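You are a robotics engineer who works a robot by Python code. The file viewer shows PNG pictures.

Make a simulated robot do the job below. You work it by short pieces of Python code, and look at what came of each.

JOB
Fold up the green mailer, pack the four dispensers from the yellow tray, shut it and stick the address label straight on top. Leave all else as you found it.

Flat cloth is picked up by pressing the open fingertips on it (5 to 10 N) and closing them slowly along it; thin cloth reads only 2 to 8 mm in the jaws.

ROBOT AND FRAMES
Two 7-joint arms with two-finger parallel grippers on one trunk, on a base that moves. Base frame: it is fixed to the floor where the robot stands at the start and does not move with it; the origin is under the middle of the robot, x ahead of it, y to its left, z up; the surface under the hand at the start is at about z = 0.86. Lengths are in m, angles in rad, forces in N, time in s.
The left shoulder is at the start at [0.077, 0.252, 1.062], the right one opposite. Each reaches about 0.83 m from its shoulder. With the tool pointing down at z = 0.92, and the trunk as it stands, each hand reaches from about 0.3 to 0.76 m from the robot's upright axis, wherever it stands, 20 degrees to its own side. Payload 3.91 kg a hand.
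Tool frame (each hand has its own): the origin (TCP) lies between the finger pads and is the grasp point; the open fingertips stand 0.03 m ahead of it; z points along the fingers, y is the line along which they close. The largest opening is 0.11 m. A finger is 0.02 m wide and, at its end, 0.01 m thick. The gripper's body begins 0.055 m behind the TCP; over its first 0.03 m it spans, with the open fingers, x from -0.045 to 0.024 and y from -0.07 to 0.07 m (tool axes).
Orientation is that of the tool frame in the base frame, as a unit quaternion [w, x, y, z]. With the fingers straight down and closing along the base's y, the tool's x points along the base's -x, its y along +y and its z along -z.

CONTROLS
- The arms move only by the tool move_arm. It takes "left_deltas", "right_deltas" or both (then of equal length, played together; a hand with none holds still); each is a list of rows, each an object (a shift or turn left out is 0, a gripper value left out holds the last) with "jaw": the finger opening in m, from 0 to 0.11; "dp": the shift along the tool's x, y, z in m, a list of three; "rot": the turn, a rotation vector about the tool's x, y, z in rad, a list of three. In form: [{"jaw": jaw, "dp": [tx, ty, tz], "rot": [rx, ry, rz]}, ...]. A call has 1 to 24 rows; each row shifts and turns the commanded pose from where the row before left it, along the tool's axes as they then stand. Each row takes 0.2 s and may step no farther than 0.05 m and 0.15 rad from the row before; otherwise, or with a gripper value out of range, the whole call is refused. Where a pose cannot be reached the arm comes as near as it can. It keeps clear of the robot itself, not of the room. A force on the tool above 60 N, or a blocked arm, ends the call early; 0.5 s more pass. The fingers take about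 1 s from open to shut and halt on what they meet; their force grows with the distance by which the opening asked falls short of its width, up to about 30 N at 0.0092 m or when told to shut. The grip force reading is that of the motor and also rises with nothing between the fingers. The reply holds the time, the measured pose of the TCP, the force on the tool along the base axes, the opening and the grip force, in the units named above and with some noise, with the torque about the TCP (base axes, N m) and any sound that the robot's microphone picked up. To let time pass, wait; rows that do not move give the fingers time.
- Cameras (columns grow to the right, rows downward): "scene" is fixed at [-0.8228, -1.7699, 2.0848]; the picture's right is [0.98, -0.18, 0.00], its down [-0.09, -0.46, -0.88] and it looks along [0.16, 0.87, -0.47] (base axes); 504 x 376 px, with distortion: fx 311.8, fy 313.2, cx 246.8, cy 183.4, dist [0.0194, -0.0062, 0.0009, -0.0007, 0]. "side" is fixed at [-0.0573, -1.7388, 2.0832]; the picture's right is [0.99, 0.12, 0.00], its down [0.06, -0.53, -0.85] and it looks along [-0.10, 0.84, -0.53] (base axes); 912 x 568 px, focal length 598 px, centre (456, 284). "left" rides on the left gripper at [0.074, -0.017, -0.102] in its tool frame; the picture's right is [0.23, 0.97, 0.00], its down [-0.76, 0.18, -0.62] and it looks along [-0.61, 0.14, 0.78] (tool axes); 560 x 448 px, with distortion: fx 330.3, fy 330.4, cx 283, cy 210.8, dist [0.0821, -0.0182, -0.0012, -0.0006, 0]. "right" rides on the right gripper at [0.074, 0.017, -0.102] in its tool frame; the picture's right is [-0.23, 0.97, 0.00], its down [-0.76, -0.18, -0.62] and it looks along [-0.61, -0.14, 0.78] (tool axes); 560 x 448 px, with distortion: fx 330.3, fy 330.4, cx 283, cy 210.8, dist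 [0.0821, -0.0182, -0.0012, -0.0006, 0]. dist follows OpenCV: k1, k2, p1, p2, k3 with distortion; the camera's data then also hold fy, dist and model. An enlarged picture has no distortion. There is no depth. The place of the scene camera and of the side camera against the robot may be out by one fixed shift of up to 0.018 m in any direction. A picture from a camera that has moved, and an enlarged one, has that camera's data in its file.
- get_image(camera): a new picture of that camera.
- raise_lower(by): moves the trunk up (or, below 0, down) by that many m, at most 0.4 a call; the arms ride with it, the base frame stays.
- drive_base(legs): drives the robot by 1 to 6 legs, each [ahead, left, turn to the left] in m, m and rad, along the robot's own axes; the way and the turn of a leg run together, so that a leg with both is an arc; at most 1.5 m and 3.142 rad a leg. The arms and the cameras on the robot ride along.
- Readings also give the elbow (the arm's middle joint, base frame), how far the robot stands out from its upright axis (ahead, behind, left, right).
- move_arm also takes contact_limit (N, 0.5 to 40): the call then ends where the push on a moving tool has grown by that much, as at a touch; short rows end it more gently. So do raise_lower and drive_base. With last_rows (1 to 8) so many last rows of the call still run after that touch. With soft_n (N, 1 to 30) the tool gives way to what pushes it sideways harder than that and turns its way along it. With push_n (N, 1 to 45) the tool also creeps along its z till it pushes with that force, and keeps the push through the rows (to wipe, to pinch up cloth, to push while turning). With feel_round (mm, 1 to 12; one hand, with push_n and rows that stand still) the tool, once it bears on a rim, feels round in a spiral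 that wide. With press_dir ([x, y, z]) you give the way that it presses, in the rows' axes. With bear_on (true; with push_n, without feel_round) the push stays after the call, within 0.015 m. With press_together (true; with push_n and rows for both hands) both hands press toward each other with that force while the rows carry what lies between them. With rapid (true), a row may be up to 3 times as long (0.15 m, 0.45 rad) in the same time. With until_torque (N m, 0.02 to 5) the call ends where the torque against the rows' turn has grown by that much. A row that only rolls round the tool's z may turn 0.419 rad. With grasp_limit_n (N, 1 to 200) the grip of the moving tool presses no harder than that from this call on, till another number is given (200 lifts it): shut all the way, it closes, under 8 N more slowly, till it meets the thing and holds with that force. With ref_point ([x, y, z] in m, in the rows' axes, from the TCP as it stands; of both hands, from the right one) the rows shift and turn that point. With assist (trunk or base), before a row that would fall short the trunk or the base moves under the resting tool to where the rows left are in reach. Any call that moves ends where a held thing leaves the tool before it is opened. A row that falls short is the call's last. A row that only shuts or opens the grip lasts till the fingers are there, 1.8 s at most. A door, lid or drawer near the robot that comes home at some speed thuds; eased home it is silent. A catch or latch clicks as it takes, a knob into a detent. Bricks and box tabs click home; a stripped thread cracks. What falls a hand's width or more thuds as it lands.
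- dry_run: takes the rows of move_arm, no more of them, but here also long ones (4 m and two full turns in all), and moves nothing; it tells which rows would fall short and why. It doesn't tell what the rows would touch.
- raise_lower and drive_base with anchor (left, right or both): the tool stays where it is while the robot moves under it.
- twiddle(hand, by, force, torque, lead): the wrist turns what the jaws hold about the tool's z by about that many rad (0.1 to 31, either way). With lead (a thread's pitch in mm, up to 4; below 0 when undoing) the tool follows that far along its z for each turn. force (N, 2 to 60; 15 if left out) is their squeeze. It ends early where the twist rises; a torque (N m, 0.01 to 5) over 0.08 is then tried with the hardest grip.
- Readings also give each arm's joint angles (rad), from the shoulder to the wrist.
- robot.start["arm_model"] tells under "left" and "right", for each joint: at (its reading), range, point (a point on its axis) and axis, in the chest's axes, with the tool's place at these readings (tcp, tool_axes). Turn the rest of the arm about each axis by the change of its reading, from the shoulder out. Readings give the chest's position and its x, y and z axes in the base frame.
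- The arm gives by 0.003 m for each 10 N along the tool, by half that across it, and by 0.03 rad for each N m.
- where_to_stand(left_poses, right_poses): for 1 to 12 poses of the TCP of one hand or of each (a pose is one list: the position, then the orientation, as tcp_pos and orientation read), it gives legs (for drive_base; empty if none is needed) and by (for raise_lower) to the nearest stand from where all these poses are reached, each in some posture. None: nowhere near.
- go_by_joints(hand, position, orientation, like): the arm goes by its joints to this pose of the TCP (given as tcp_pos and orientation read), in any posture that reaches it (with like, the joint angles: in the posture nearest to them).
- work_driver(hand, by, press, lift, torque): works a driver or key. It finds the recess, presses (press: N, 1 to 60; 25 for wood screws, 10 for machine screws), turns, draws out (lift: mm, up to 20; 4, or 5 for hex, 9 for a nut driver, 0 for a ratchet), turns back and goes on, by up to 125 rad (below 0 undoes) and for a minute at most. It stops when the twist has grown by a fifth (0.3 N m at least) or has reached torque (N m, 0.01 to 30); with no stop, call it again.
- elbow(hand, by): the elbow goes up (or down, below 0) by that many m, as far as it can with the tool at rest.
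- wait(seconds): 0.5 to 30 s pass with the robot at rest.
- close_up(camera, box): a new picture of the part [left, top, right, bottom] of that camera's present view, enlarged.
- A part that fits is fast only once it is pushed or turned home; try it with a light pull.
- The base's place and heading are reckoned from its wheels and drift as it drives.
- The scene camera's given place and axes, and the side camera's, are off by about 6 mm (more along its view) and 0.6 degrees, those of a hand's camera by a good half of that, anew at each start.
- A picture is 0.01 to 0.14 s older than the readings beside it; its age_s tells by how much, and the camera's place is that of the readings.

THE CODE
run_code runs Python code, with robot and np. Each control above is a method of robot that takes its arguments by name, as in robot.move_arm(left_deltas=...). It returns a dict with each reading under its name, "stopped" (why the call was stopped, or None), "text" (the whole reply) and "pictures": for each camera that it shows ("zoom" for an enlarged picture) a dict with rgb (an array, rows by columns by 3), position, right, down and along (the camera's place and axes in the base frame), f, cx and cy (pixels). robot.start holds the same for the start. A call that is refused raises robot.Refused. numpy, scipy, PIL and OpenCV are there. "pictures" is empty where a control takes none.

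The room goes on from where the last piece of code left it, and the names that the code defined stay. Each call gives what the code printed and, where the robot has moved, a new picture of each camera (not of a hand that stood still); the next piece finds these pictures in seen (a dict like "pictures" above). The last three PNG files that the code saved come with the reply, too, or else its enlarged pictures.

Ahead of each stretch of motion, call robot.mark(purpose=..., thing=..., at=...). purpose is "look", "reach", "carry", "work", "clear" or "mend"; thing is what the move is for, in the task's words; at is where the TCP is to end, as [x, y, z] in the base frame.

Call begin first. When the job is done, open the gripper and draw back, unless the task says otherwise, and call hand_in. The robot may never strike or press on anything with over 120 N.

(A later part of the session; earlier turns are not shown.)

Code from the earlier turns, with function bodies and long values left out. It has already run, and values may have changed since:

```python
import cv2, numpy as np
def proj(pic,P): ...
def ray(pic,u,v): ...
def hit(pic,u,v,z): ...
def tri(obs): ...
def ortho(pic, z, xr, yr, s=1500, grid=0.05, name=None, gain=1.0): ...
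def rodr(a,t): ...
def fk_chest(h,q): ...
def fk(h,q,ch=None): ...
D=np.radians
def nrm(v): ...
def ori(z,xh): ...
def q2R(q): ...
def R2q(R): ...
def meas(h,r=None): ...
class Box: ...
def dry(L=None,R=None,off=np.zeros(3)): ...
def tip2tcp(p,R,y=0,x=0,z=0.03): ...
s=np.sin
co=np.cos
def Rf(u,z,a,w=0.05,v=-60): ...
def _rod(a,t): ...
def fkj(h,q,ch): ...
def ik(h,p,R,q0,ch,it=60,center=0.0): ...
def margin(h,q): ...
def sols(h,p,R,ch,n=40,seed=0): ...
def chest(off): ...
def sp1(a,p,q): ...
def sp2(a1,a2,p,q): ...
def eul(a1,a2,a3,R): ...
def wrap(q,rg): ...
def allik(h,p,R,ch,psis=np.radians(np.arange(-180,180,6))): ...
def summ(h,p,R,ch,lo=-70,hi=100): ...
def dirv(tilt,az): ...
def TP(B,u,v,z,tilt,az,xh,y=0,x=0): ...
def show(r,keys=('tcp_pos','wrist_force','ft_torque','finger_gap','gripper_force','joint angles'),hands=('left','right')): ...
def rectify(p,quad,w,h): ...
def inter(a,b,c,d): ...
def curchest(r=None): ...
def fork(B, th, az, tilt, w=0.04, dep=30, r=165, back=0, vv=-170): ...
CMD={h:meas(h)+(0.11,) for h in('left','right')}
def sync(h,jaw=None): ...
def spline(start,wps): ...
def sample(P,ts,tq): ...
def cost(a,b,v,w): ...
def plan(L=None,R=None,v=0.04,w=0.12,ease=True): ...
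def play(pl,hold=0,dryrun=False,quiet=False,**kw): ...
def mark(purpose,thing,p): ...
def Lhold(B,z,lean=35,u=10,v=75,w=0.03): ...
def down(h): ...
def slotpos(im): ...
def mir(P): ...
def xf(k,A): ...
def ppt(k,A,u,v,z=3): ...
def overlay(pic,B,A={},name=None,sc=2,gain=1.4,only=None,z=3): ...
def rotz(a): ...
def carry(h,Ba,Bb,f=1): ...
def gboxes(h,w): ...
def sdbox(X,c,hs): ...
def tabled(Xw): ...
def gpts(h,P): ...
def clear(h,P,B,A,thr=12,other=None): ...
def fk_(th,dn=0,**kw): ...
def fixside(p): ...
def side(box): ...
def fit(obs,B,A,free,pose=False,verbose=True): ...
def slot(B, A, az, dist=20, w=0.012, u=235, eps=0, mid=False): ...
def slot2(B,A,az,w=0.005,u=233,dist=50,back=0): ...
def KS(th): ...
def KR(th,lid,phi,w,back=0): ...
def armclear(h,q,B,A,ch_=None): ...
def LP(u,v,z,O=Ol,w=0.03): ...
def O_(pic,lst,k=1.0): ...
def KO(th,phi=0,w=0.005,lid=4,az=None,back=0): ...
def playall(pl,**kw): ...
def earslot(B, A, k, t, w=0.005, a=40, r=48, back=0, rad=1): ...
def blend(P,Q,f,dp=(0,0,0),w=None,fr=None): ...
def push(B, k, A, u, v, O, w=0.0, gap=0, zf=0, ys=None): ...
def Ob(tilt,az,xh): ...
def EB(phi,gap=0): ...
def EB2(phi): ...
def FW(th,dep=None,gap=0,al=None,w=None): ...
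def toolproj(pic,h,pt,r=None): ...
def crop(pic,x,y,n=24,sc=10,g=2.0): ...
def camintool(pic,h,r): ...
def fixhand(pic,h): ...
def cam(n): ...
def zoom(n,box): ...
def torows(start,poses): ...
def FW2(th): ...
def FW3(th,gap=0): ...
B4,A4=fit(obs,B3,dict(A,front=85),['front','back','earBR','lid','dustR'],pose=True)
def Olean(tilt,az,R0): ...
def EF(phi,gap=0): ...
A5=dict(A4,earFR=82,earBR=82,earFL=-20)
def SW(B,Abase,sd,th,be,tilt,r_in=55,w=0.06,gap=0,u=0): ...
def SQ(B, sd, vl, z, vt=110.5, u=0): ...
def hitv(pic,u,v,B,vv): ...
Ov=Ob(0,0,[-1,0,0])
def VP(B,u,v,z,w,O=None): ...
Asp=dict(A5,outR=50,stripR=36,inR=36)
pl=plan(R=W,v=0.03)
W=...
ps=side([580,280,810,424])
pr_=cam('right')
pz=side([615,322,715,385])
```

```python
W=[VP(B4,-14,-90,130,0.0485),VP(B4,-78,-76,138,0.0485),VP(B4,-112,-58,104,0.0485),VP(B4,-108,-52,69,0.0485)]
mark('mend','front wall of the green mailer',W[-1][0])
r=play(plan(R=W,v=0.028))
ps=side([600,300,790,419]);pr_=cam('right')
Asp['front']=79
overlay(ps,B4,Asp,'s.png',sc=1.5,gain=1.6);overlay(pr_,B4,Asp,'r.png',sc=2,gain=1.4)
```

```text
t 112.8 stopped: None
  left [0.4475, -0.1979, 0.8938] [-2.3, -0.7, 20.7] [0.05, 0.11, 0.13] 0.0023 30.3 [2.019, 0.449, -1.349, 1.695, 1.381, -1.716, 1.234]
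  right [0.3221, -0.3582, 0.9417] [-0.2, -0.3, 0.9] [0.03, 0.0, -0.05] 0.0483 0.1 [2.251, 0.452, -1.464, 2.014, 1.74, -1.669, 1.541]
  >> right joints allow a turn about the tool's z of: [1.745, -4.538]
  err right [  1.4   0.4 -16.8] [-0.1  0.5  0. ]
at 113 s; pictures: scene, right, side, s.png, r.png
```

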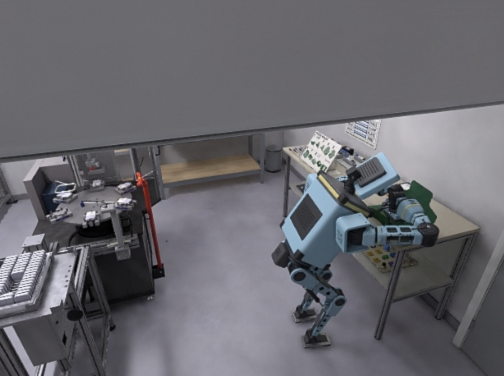

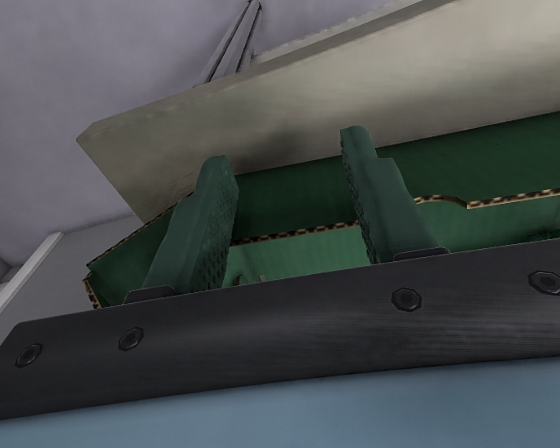

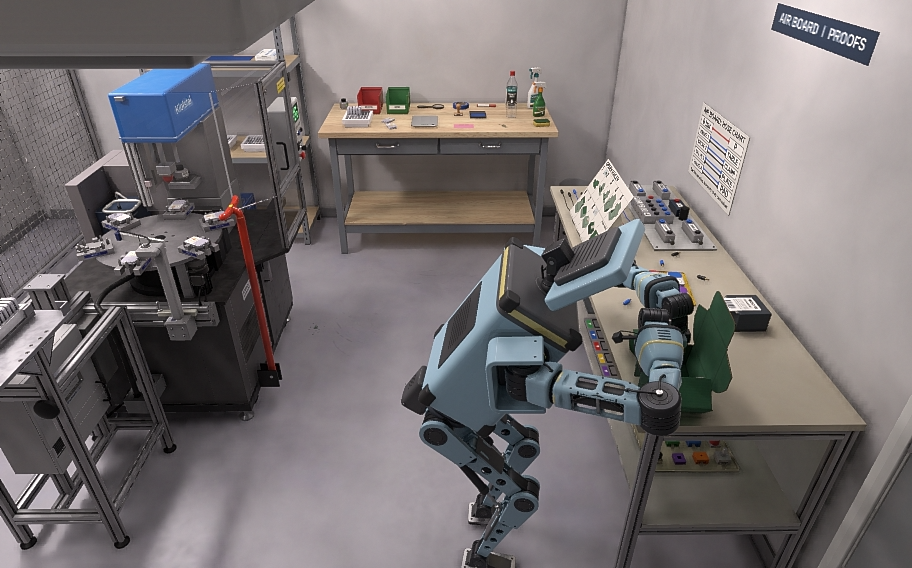

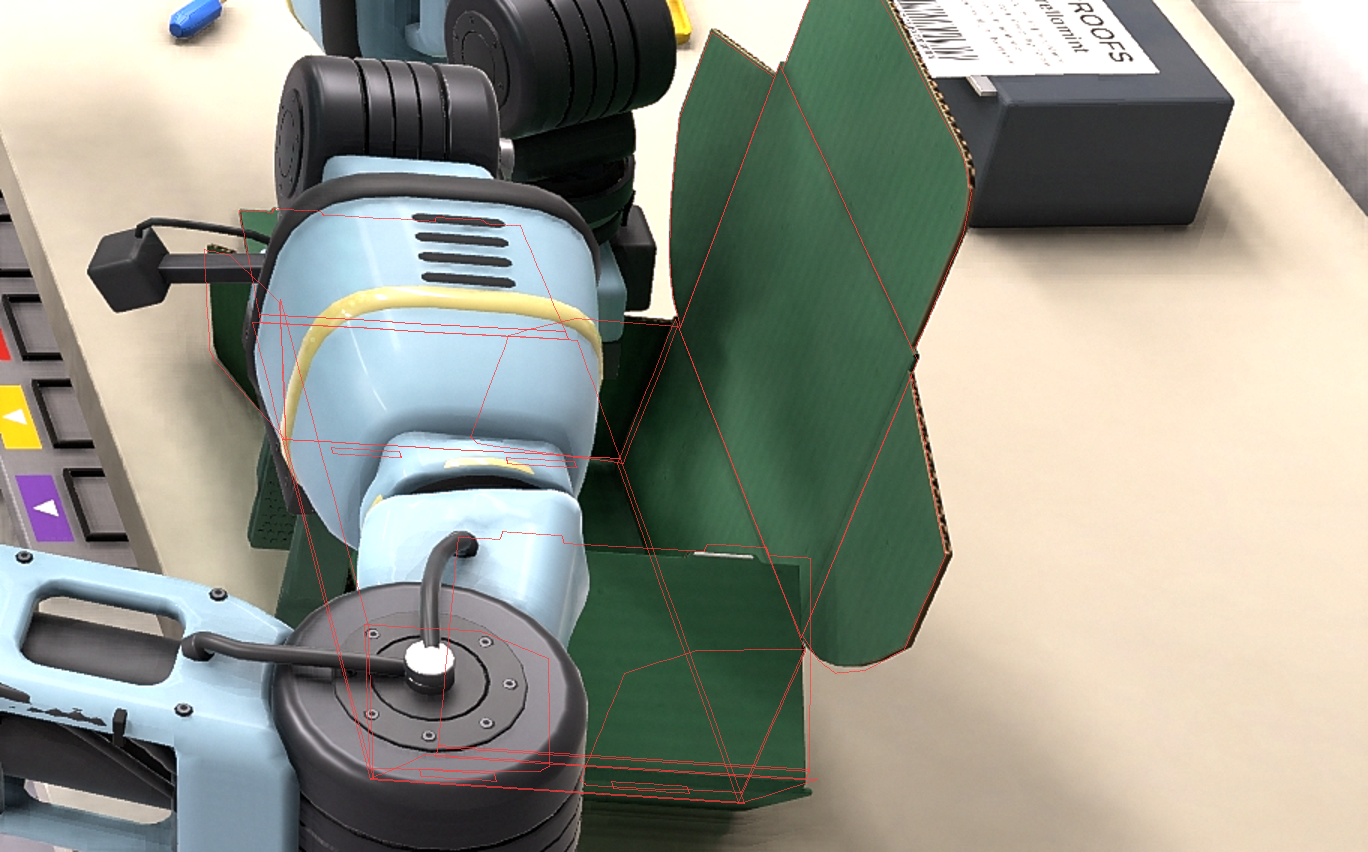

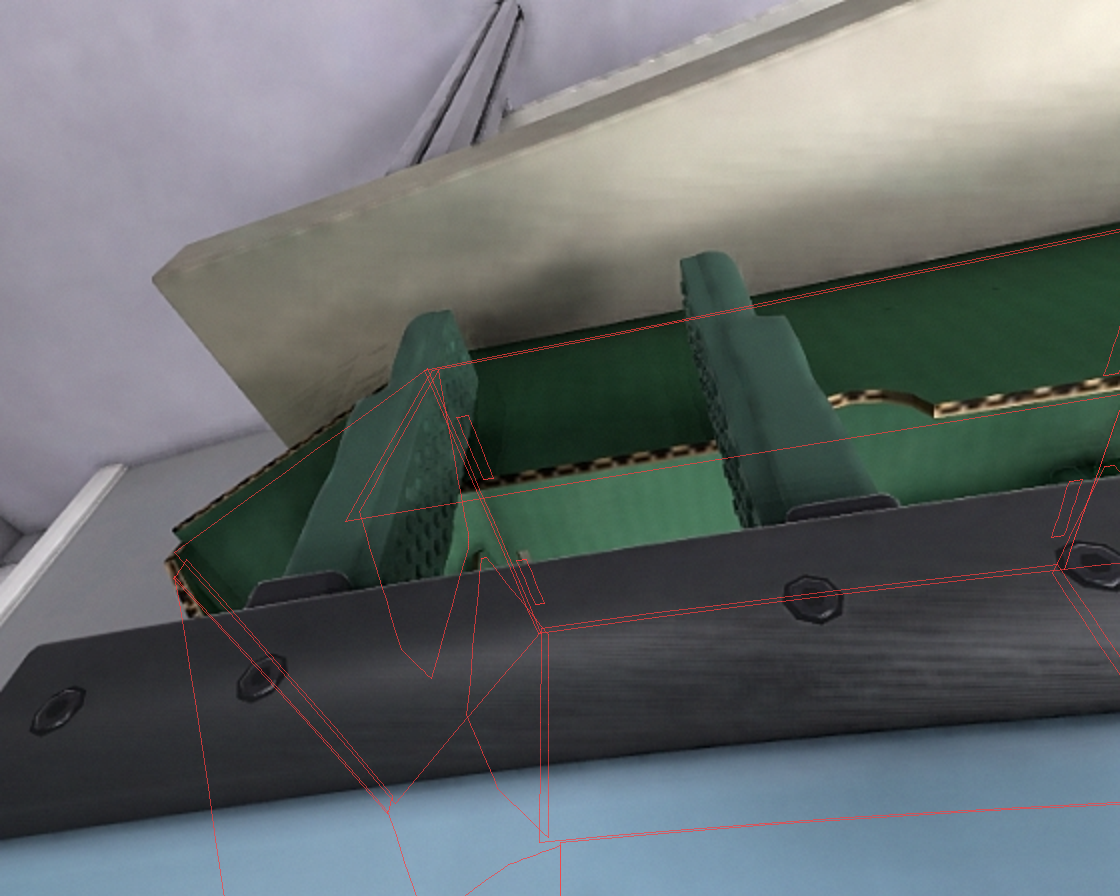

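```python
sync('right')
W=[VP(B4,-98,-50,60,0.0485),VP(B4,-84,-50,62,0.0485)]
mark('work','front wall of the green mailer',W[-1][0])
r=play(plan(R=W,v=0.008),contact_limit=7)
print(B4.inv(meas('right')[0]))
ps=side([600,300,790,419]);pr_=cam('right')
overlay(ps,B4,dict(Asp,front=90),'s.png',sc=1.5,gain=1.6);overlay(pr_,B4,dict(Asp,front=90),'r.png',sc=2,gain=1.4)
```

```text
t 114.3 stopped: None
  left [0.4475, -0.1978, 0.8938] [-1.2, -1.2, 20.8] [0.01, 0.11, 0.15] 0.0023 30.2 [2.019, 0.45, -1.349, 1.696, 1.381, -1.716, 1.234]
  right [0.344, -0.3564, 0.9525] [-1.5, -0.5, -0.8] [0.01, 0.02, -0.03] 0.0483 0.1 [2.262, 0.435, -1.457, 1.932, 1.737, -1.688, 1.478]
  >> right joints allow a turn about the tool's z of: [1.571, -4.363]
  err right [-0.6 -0.6  1. ] [-0.1 -0.1  0.1]
[-84.6365 -50.5965  93.    ]
at 114 s; pictures: scene, right, side, s.png, r.png
```

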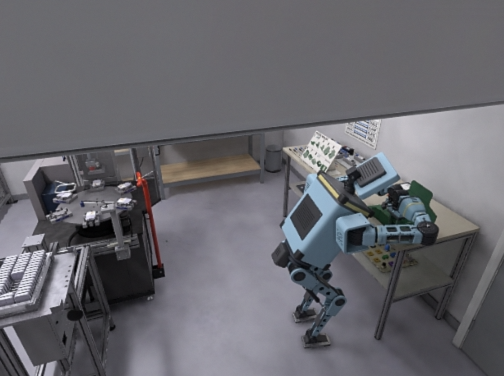

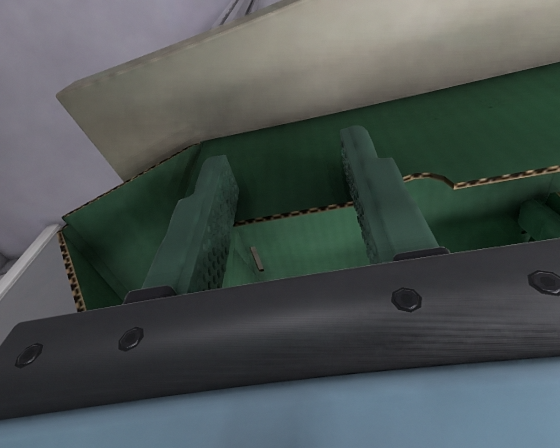

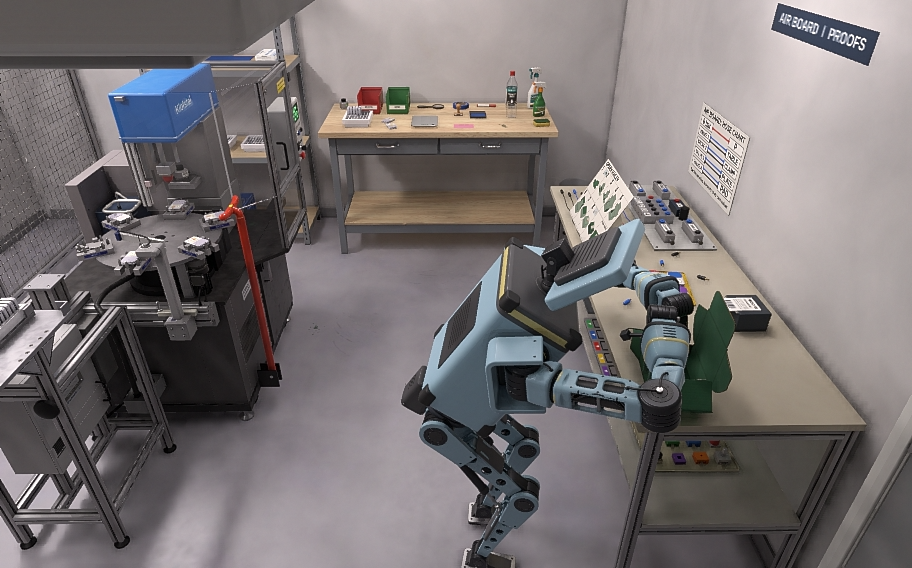

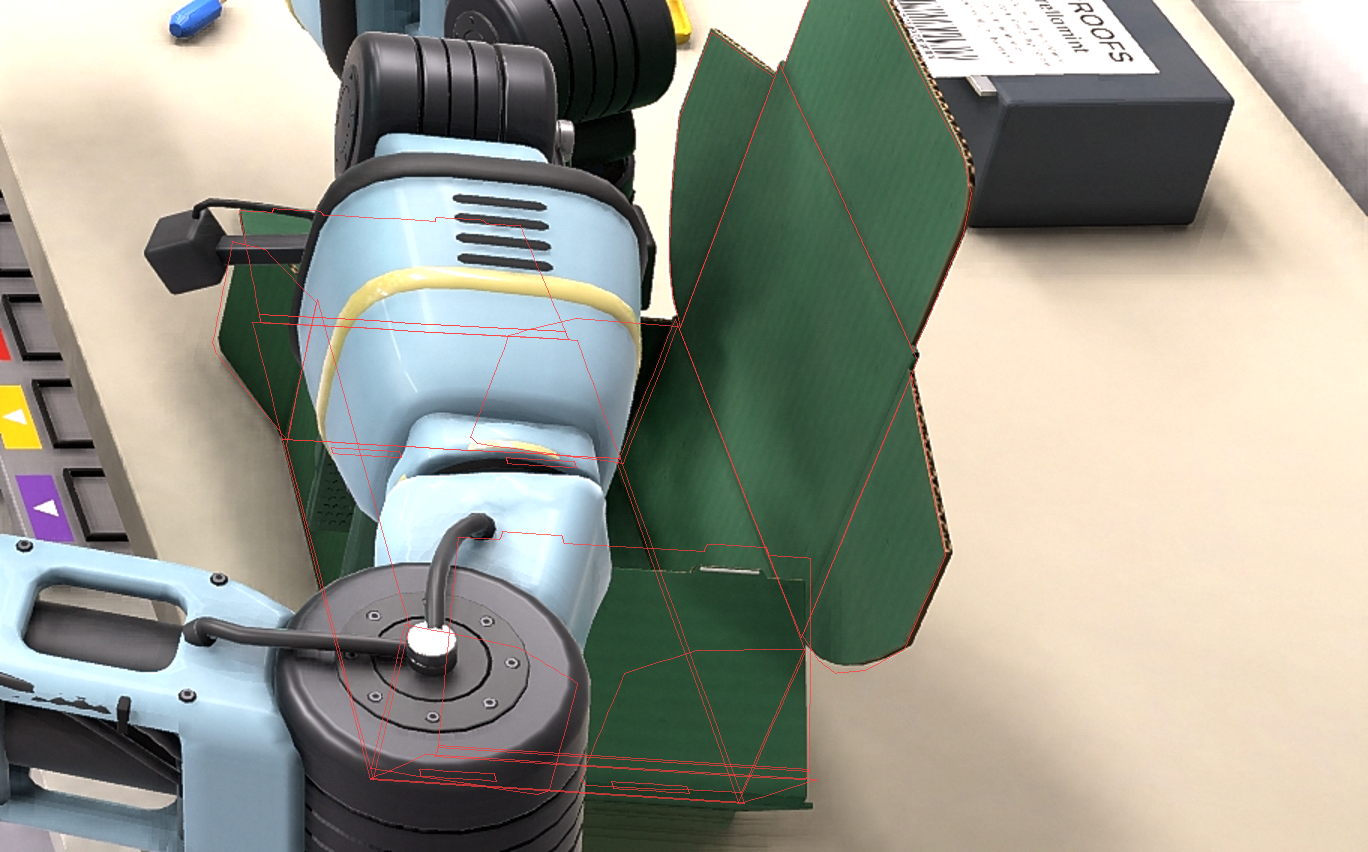

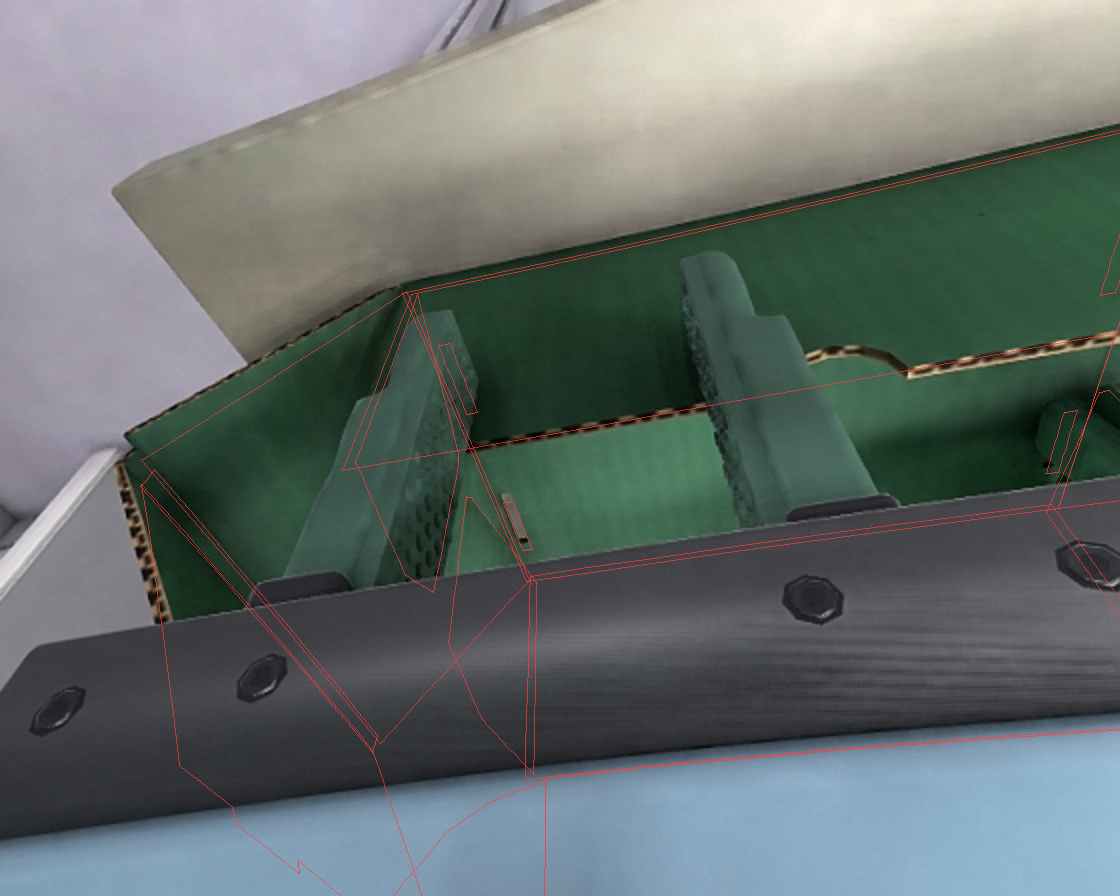

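```python
obs=O_(ps,[('inR',(65.5,-278.5,0),(805,580)),('outR',(73,-191.5,0),(812,807))],1/1.5)+O_(pr_,[('outR',(-73,-191.5,0),(124,434))],0.5)
Asp.update(front=90,outR=44,stripR=38,inR=38)
_,Af=fit(obs,B4,Asp,['outR','inR'])
def ST(B,Abase,sd,th,t,dep,w,gap=0,u=0):
    # trailing fingertip's pad edge on the outer wall, dep mm below its top crease
    sg=1 if sd=='L' else -1
    Aa=dict(Abase);Aa['out'+sd]=th
    O=Ob(t,-90*sg,[-1,0,0]);C=ppt('out'+sd,Aa,u,sg*(191.5-dep),-gap)
    yl=O[:,1]*(-sg)   # towards the leading finger
    lead=C+yl*w*1000
    best=None
    for be in np.arange(40,181,0.5):
        Aa['strip'+sd]=Aa['in'+sd]=be/2;R,tt=xf('in'+sd,Aa);q=R.T@(lead-tt)
        if best is None or abs(q[2])<best[0]: best=(abs(q[2]),be,abs(q[1])-197.5)
    Aa['strip'+sd]=Aa['in'+sd]=best[1]/2
    if th>80:
        for e in('earF','earB'): Aa[e+sd]=90
    return (B.P(*(C+yl*w*500-O[:,2]*30)),B.R@O,w),Aa,best[1:]
Ab=dict(A5,front=84)
WA=[SW(B4,Ab,'R',44,78,44,44,0.056,gap=14),SW(B4,Ab,'R',45,80,44,44,0.056),SW(B4,Ab,'R',48,92,44,44,0.056)]
for a in [(55,42,11,0.056),(72,24,11,0.056),(87,8,12,0.052),(89,1,22,0.046)]:
    P,Aa,i=ST(B4,Ab,'R',*a);print(a,i);WA.append((P,Aa))
for P,Aa in WA: print(B4.inv(P[0]).round(0),clear('right',P,B4,Aa,other=CMD['left']))
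Asp2=dict(Ab,outR=45,stripR=39,inR=39)
W0=[VP(B4,-100,-56,75,0.0485),VP(B4,-108,-110,100,0.056,Ob(14,90,[-1,0,0])),VP(B4,-75,-180,108,0.056,Ob(32,90,[-1,0,0])),VP(B4,-20,-190,105,0.056,Ob(42,90,[-1,0,0]))]
for P in W0: print(B4.inv(P[0]).round(0),clear('right',P,B4,Asp2,other=CMD['left']))
pl=plan(R=W0+[WA[0][0]],v=0.035);print(len(pl['right']),[clear('right',P,B4,Asp2,thr=6) for P in pl['right']]);print(play(plan(R=W0+[a for a,b in WA]),dryrun=True))
```

```text
{'back': 84.2, 'lid': 1.0, 'earBL': 90.0, 'dustR': 0.0, 'earBR': 82.0, 'front': 90.0, 'earFR': 82.0, 'earFL': -20.0, 'outR': 44.3, 'stripR': 38.0, 'inR': 47.1} [ 0.4269 -0.303   0.8595] 1.93 res mm [[0.0, -0.3], [2.9, 1.4], [0.8, 3.6]]
(55, 42, 11, 0.056) (np.float64(101.0), np.float64(50.06915376483249))
(72, 24, 11, 0.056) (np.float64(102.0), np.float64(50.30304976412421))
(87, 8, 12, 0.052) (np.float64(105.5), np.float64(46.83660474578545))
(89, 1, 22, 0.046) (np.float64(124.0), np.float64(46.37758647834042))
[   0. -204.  111.] 
[  -0. -189.  103.] f+/inR 0
[   0. -175.   99.] f-/outR 11, f-/stripR 11, f+/inR 0
[  -0. -150.  102.] f-/outR 0, f-/stripR 1, f+/inR 0, f-/inR 6
[  -0. -118.  110.] f-/outR 0, f-/stripR 1, f+/inR 1, f-/inR 6
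[  0. -91. 107.] f-/earFR 8, f-/earBR 8, f-/outR 0, f-/stripR 1, f+/inR 1, f-/inR 6
[ -0. -87.  94.] f-/earFR 5, f-/earBR 5, f-/outR -0, f-/stripR -0, f+/inR 1, f-/inR 5
[-100.  -56.  105.] f+/front 7, f-/front 7
[-108. -117.  129.] 
[ -75. -196.  133.] 
[ -20. -210.  127.] 
9 ['f+/front 5, f-/front 5', '', '', '', '', '', '', '', '']
every row is in reach
at 114 s; pictures: scene, side
```

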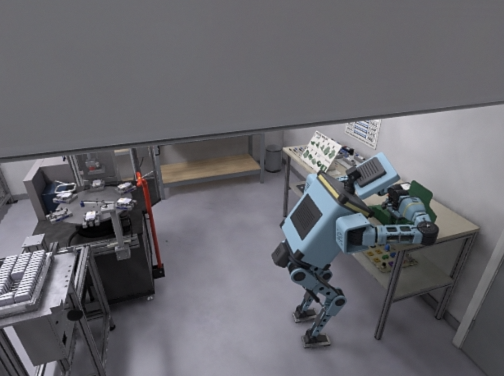

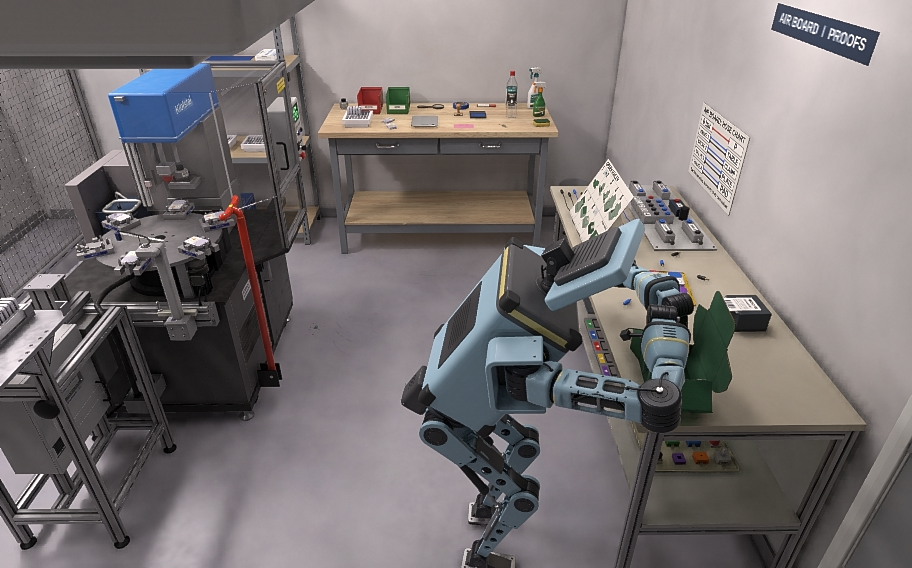

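```python
Wp=W0+[SW(B4,Ab,'R',44,80,44,45,0.056,gap=10)[0]]
mark('reach','right side wall of the green mailer',Wp[-1][0])
r=play(plan(R=Wp,v=0.032))
ps=side([600,300,790,419]);pr_=cam('right')
overlay(ps,B4,Asp2,'s.png',sc=1.5,gain=1.6);overlay(pr_,B4,Asp2,'r.png',sc=2,gain=1.4)
```

```text
t 116.7 stopped: None
  left [0.4475, -0.1979, 0.8938] [-2.0, -0.7, 19.4] [0.06, 0.08, 0.12] 0.0023 29.9 [2.023, 0.449, -1.346, 1.696, 1.384, -1.721, 1.236]
  right [0.4334, -0.5019, 0.9702] [-0.5, 0.1, 0.7] [-0.02, -0.01, 0.02] 0.0563 0.0 [1.941, 0.974, -1.155, 1.717, 2.091, -1.335, 0.681]
  >> right joints allow a turn about the tool's z of: [2.443, -3.84]
  err right [-0.1 -0.8  1.6] [0.3 0.1 0.2]
at 117 s; pictures: scene, right, side, s.png, r.png
```

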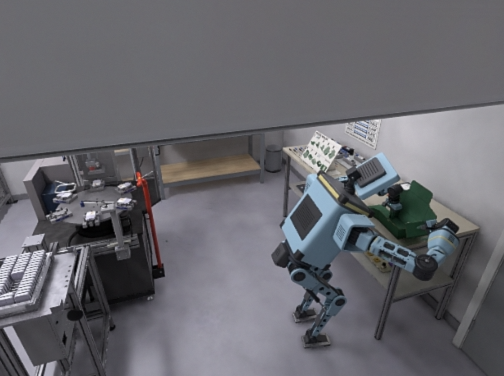

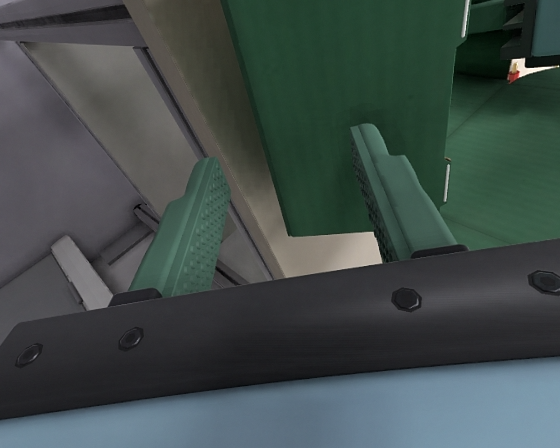

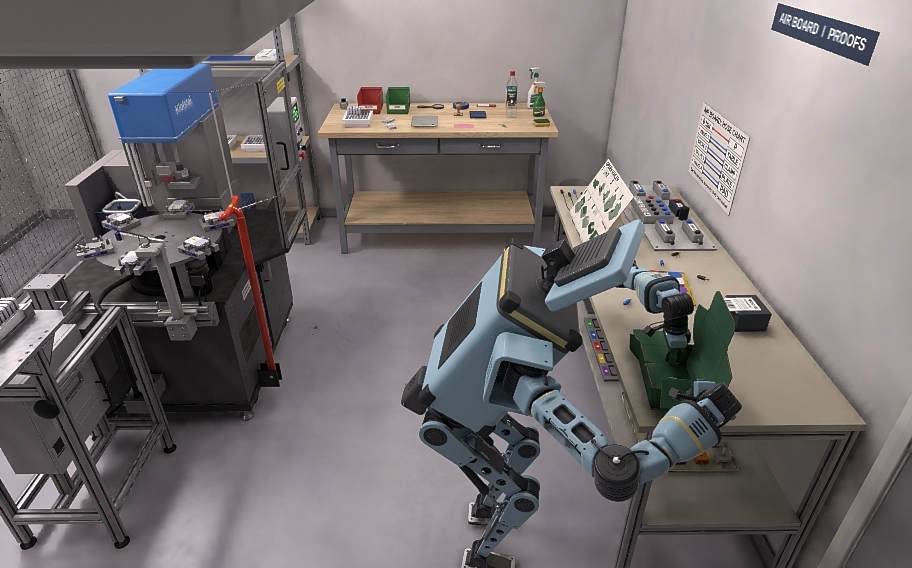

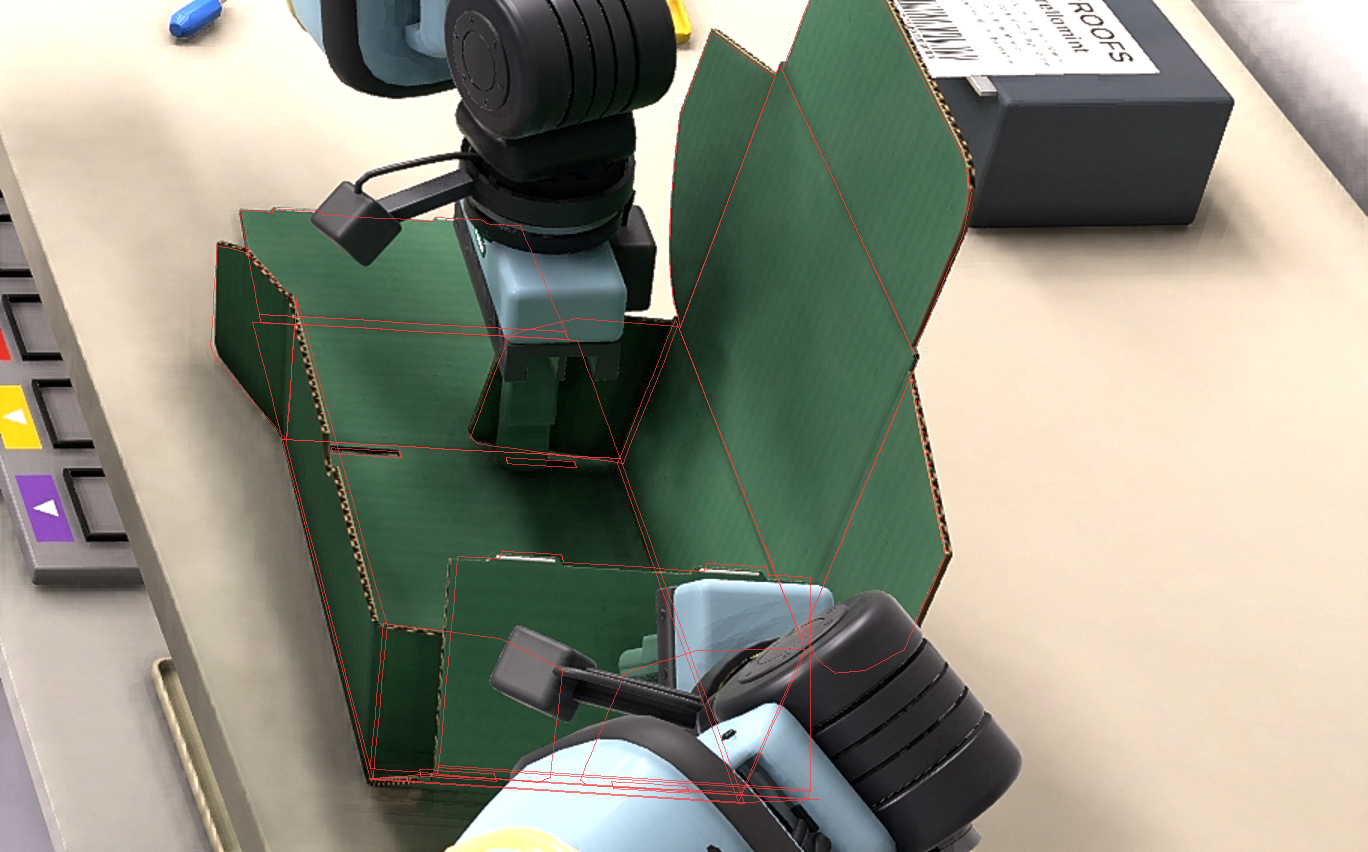

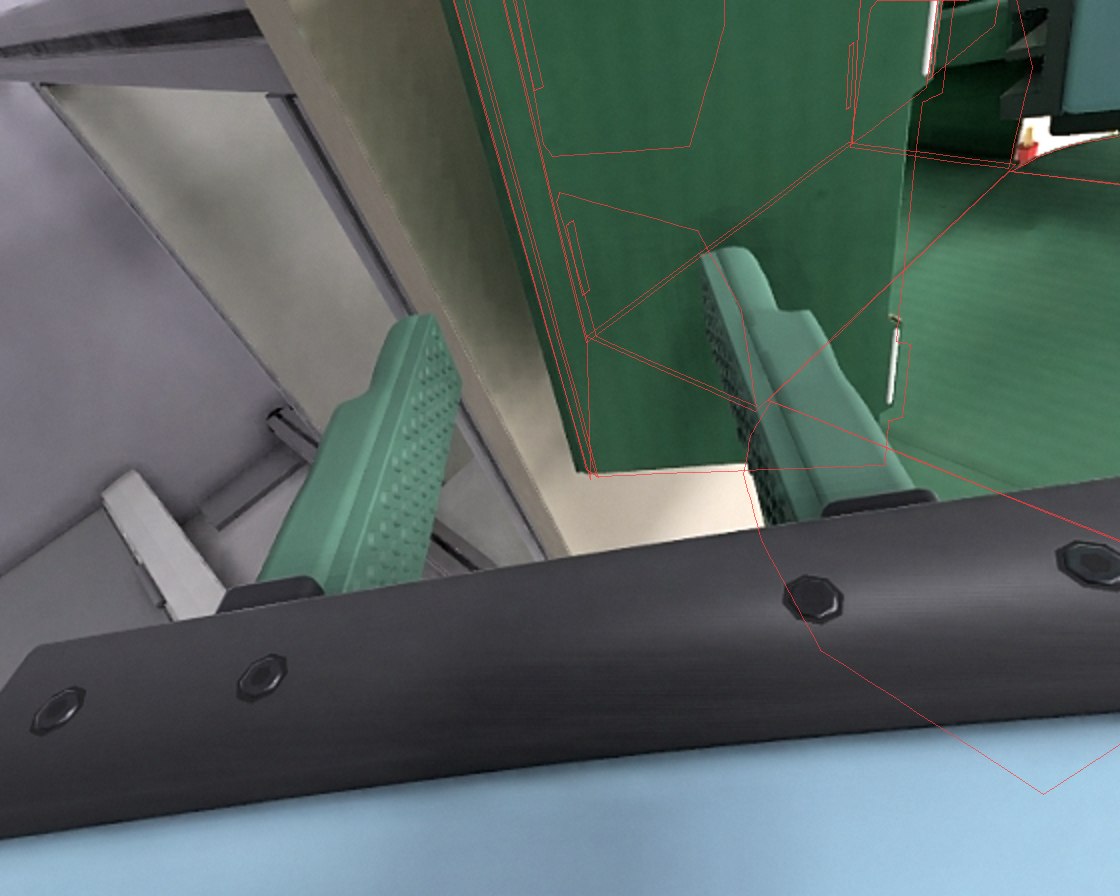

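```python
W=[SW(B4,Ab,'R',45,82,44,43,0.056)[0],SW(B4,Ab,'R',47,94,44,42,0.056)[0],ST(B4,Ab,'R',55,42,12,0.056,gap=2)[0],ST(B4,Ab,'R',72,25,12,0.056,gap=0.5)[0],ST(B4,Ab,'R',86,9,13,0.052,gap=0)[0],ST(B4,Ab,'R',88.5,1,22,0.048,gap=1)[0]]
mark('work','right side wall of the green mailer',W[-1][0])
r=play(plan(R=W,v=0.016,w=0.08))
ps=side([600,300,790,419]);pr_=cam('right')
A6=ST(B4,Ab,'R',88.5,1,22,0.048,gap=1)[1];print(A6)
overlay(ps,B4,A6,'s.png',sc=1.5,gain=1.6);overlay(pr_,B4,A6,'r.png',sc=2,gain=1.4)
```

```text
t 119.8 stopped: None
  left [0.4475, -0.1979, 0.8938] [-0.9, -0.8, 17.8] [0.05, 0.2, 0.12] 0.0023 29.9 [2.028, 0.449, -1.344, 1.696, 1.386, -1.724, 1.236]
  right [0.4313, -0.3914, 0.9562] [-1.1, 0.2, 2.1] [0.02, 0.08, 0.02] 0.0479 0.6 [2.29, 0.464, -1.504, 1.653, 1.724, -1.676, 1.171]
  >> right joints allow a turn about the tool's z of: [1.745, -4.189]
  err right [ 1.5 -0.8  2.4] [ 0.   0.1 -0.1]
{'back': np.float64(84.24940067736536), 'lid': 1, 'earBL': 90, 'dustR': 0, 'earBR': 90, 'front': 84, 'earFR': 90, 'earFL': -20, 'outR': 88.5, 'stripR': np.float64(62.0), 'inR': np.float64(62.0)}
at 120 s; pictures: scene, right, side, s.png, r.png
```

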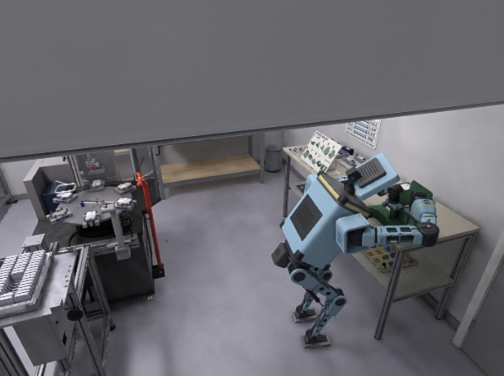

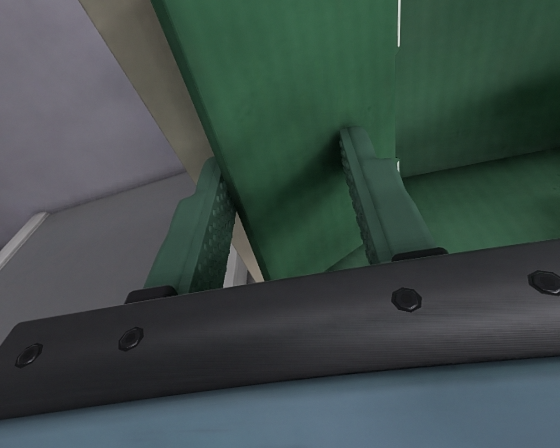

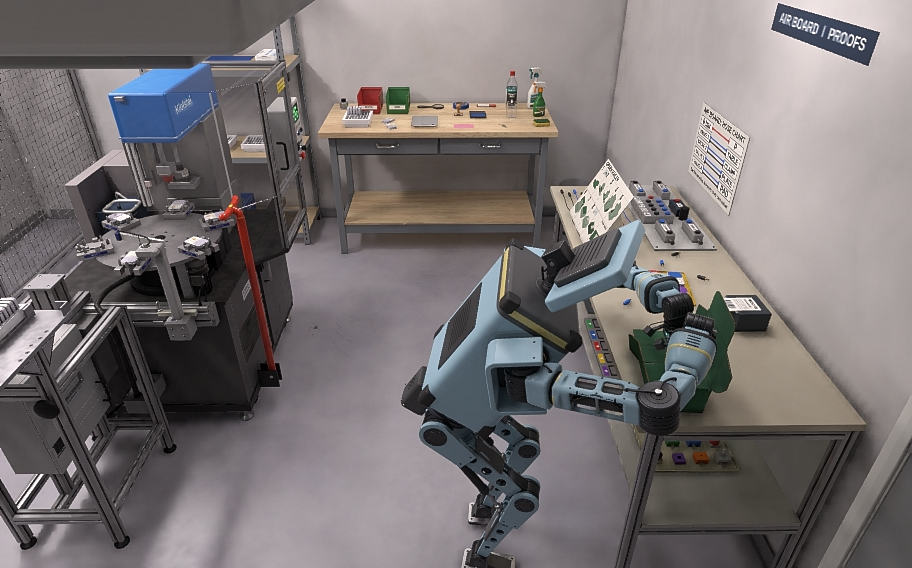

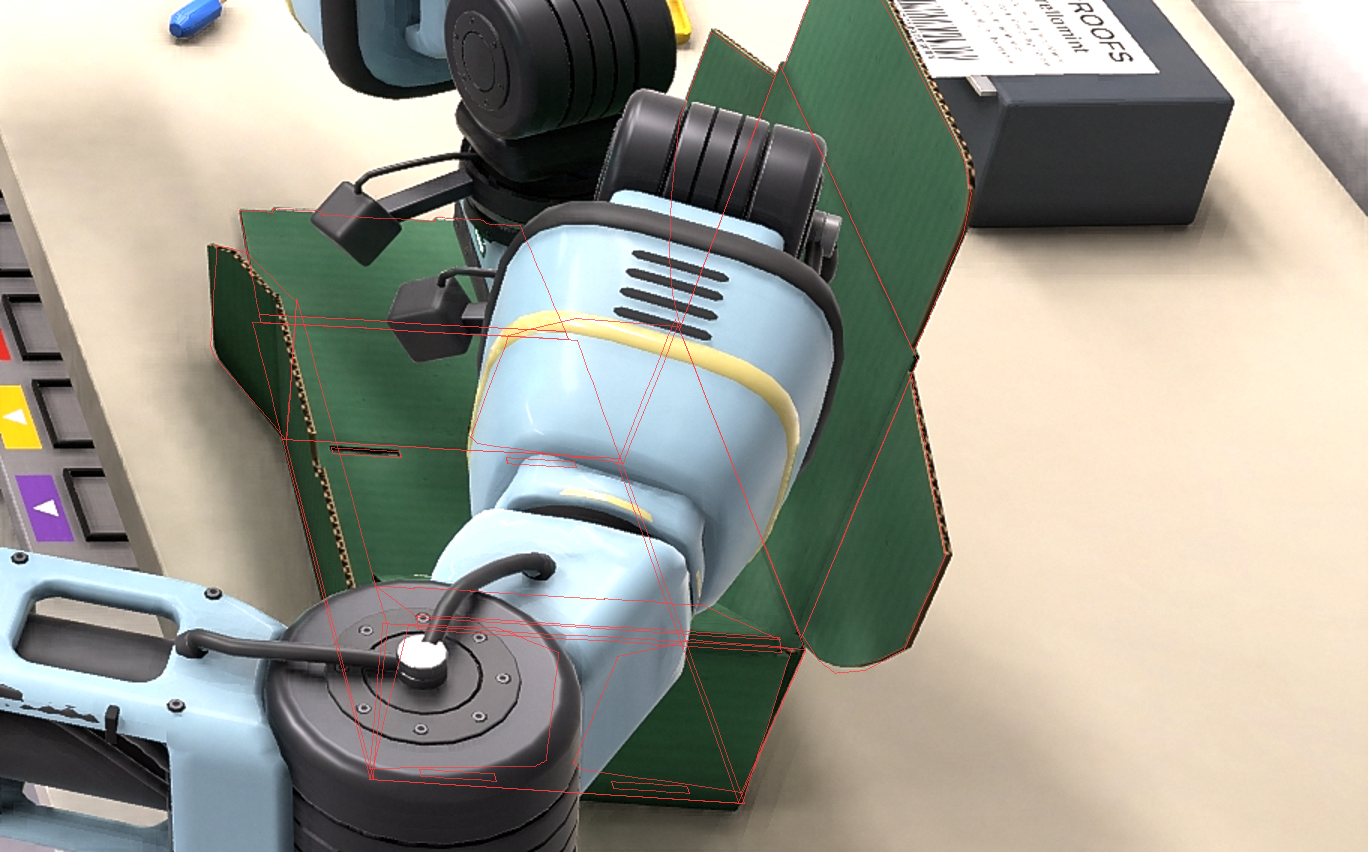

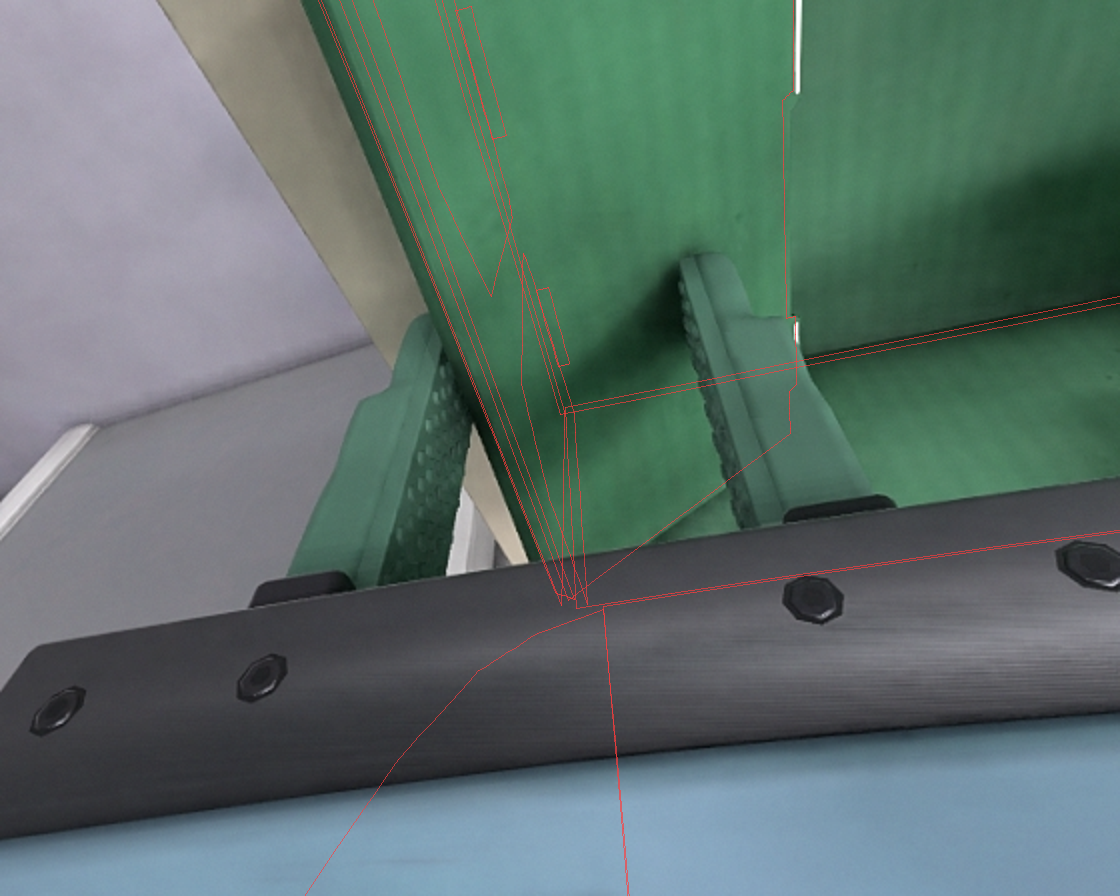

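```python
pz=side([615,322,715,385])
overlay(pz,B4,dict(A5,front=80),'s.png',sc=1.5,gain=1.8,only=['front','earFL','base','outL'])
```

```text
at 120 s; pictures: s.png
```

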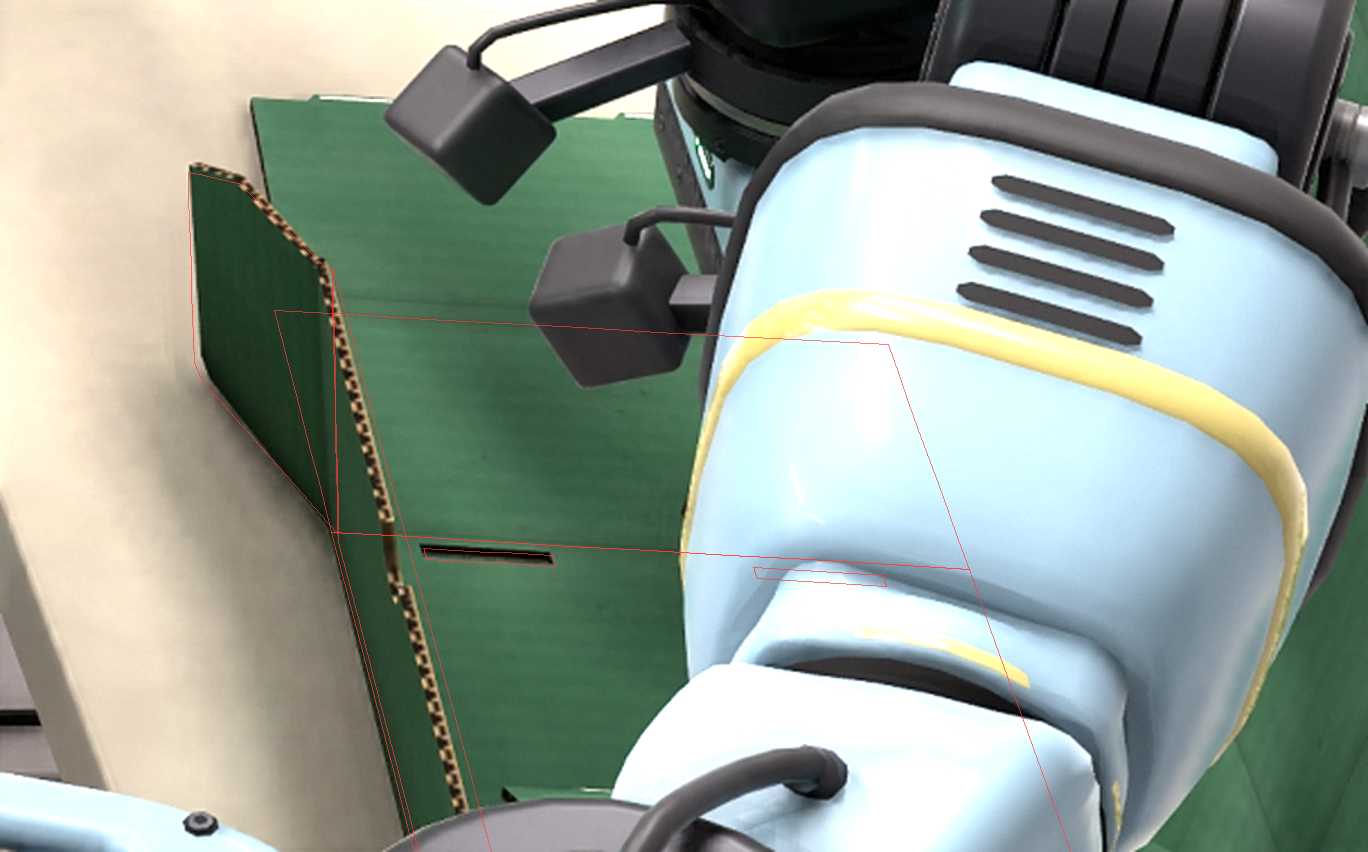

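```python
def CP(ut,zt,g,t,w,vt=111,B=None):
    B=B or B4
    x=np.array([-co(D(g)),-s(D(g)),0]);h=np.array([-s(D(g)),co(D(g)),0]);z=h*s(D(t))-np.array([0,0,co(D(t))])
    O=np.stack([x,np.cross(z,x),z],1)
    c=np.array([ut,-vt,zt]);T=c-O@np.array([-10,-w/2,30])
    return (B.P(*T),B.R@O,w/1000)
def lead(P,B=None): B=B or B4;return B.inv(P[0]+P[1]@np.array([-0.01,P[2]/2,0.03])).round(0)
Ac=dict(A5,front=79,outR=88,stripR=39,inR=39,earFR=90,earBR=90)
Wc=[CP(0,69,8,12,62,110.5),CP(-15,71,25,21,88,110),CP(-30,71,44,17,104,109.5),CP(-32,68,45,3,104,109.5),CP(-29,68,33,3,84,109.5)]
Wd=[CP(-27,70,33,14,89,109.5),CP(-24,71,32,24,100,109.5),CP(-8,70,12,22,80,110),CP(10,64,0,2,50,111)]
for P in Wc+Wd: print(lead(P),clear('right',P,B4,Ac,other=CMD['left']))
pl=plan(R=Wc,v=0.02,w=0.1);print(len(pl['right']),[tuple(lead(P)) for P in pl['right']])
print(play(plan(R=Wc+Wd),dryrun=True))
```

```text
[ -8. -50.  82.] f-/earFR 8, f-/earBR 11, f-/outR 0, f-/stripR 3, f+/inR -4, f-/inR 7
[-50. -36. 103.] f-/earFR 5, f-/outR 0, f-/stripR 4, f+/inR -5, f-/inR 8
[-99. -38. 101.] f-/earFR 5, f-/outR -0, f-/stripR 1, f-/inR 6
[-105.  -36.   73.] f-/earFR 5, f-/outR -1, f-/stripR -1, f-/inR 2
[-75. -39.  72.] f+/front -6, f-/earFR 5, f-/outR -1, f-/stripR -1, f+/inR 6, f-/inR 2
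[-74. -37.  92.] f+/front 9, f-/earFR 5, f-/outR -1, f-/stripR 1, f+/inR 4, f-/inR 6
[-72. -32. 112.] f-/earFR 5, f-/outR -1, f-/stripR 3, f+/inR 6, f-/inR 8
[-23. -37. 100.] f-/earFR 7, f-/outR -1, f-/stripR 4, f+/inR -6, f-/inR 10
[ 10. -61.  66.] f-/earFR 8, f-/earBR 6, f-/outR 0, f-/stripR 0, f+/inR -8, f-/inR 4
15 [(np.float64(7.0), np.float64(-60.0), np.float64(68.0)), (np.float64(-0.0), np.float64(-55.0), np.float64(76.0)), (np.float64(-9.0), np.float64(-50.0), np.float64(82.0)), (np.float64(-20.0), np.float64(-45.0), np.float64(89.0)), (np.float64(-32.0), np.float64(-40.0), np.float64(97.0)), (np.float64(-45.0), np.float64(-37.0), np.float64(102.0)), (np.float64(-59.0), np.float64(-35.0), np.float64(103.0)), (np.float64(-75.0), np.float64(-36.0), np.float64(103.0)), (np.float64(-91.0), np.float64(-38.0), np.float64(102.0)), (np.float64(-100.0), np.float64(-38.0), np.float64(101.0)), (np.float64(-104.0), np.float64(-37.0), np.float64(88.0)), (np.float64(-105.0), np.float64(-36.0), np.float64(75.0)), (np.float64(-101.0), np.float64(-37.0), np.float64(73.0)), (np.float64(-85.0), np.float64(-38.0), np.float64(73.0)), (np.float64(-75.0), np.float64(-39.0), np.float64(72.0))]
every row is in reach
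at 120 s; pictures: scene, side
```

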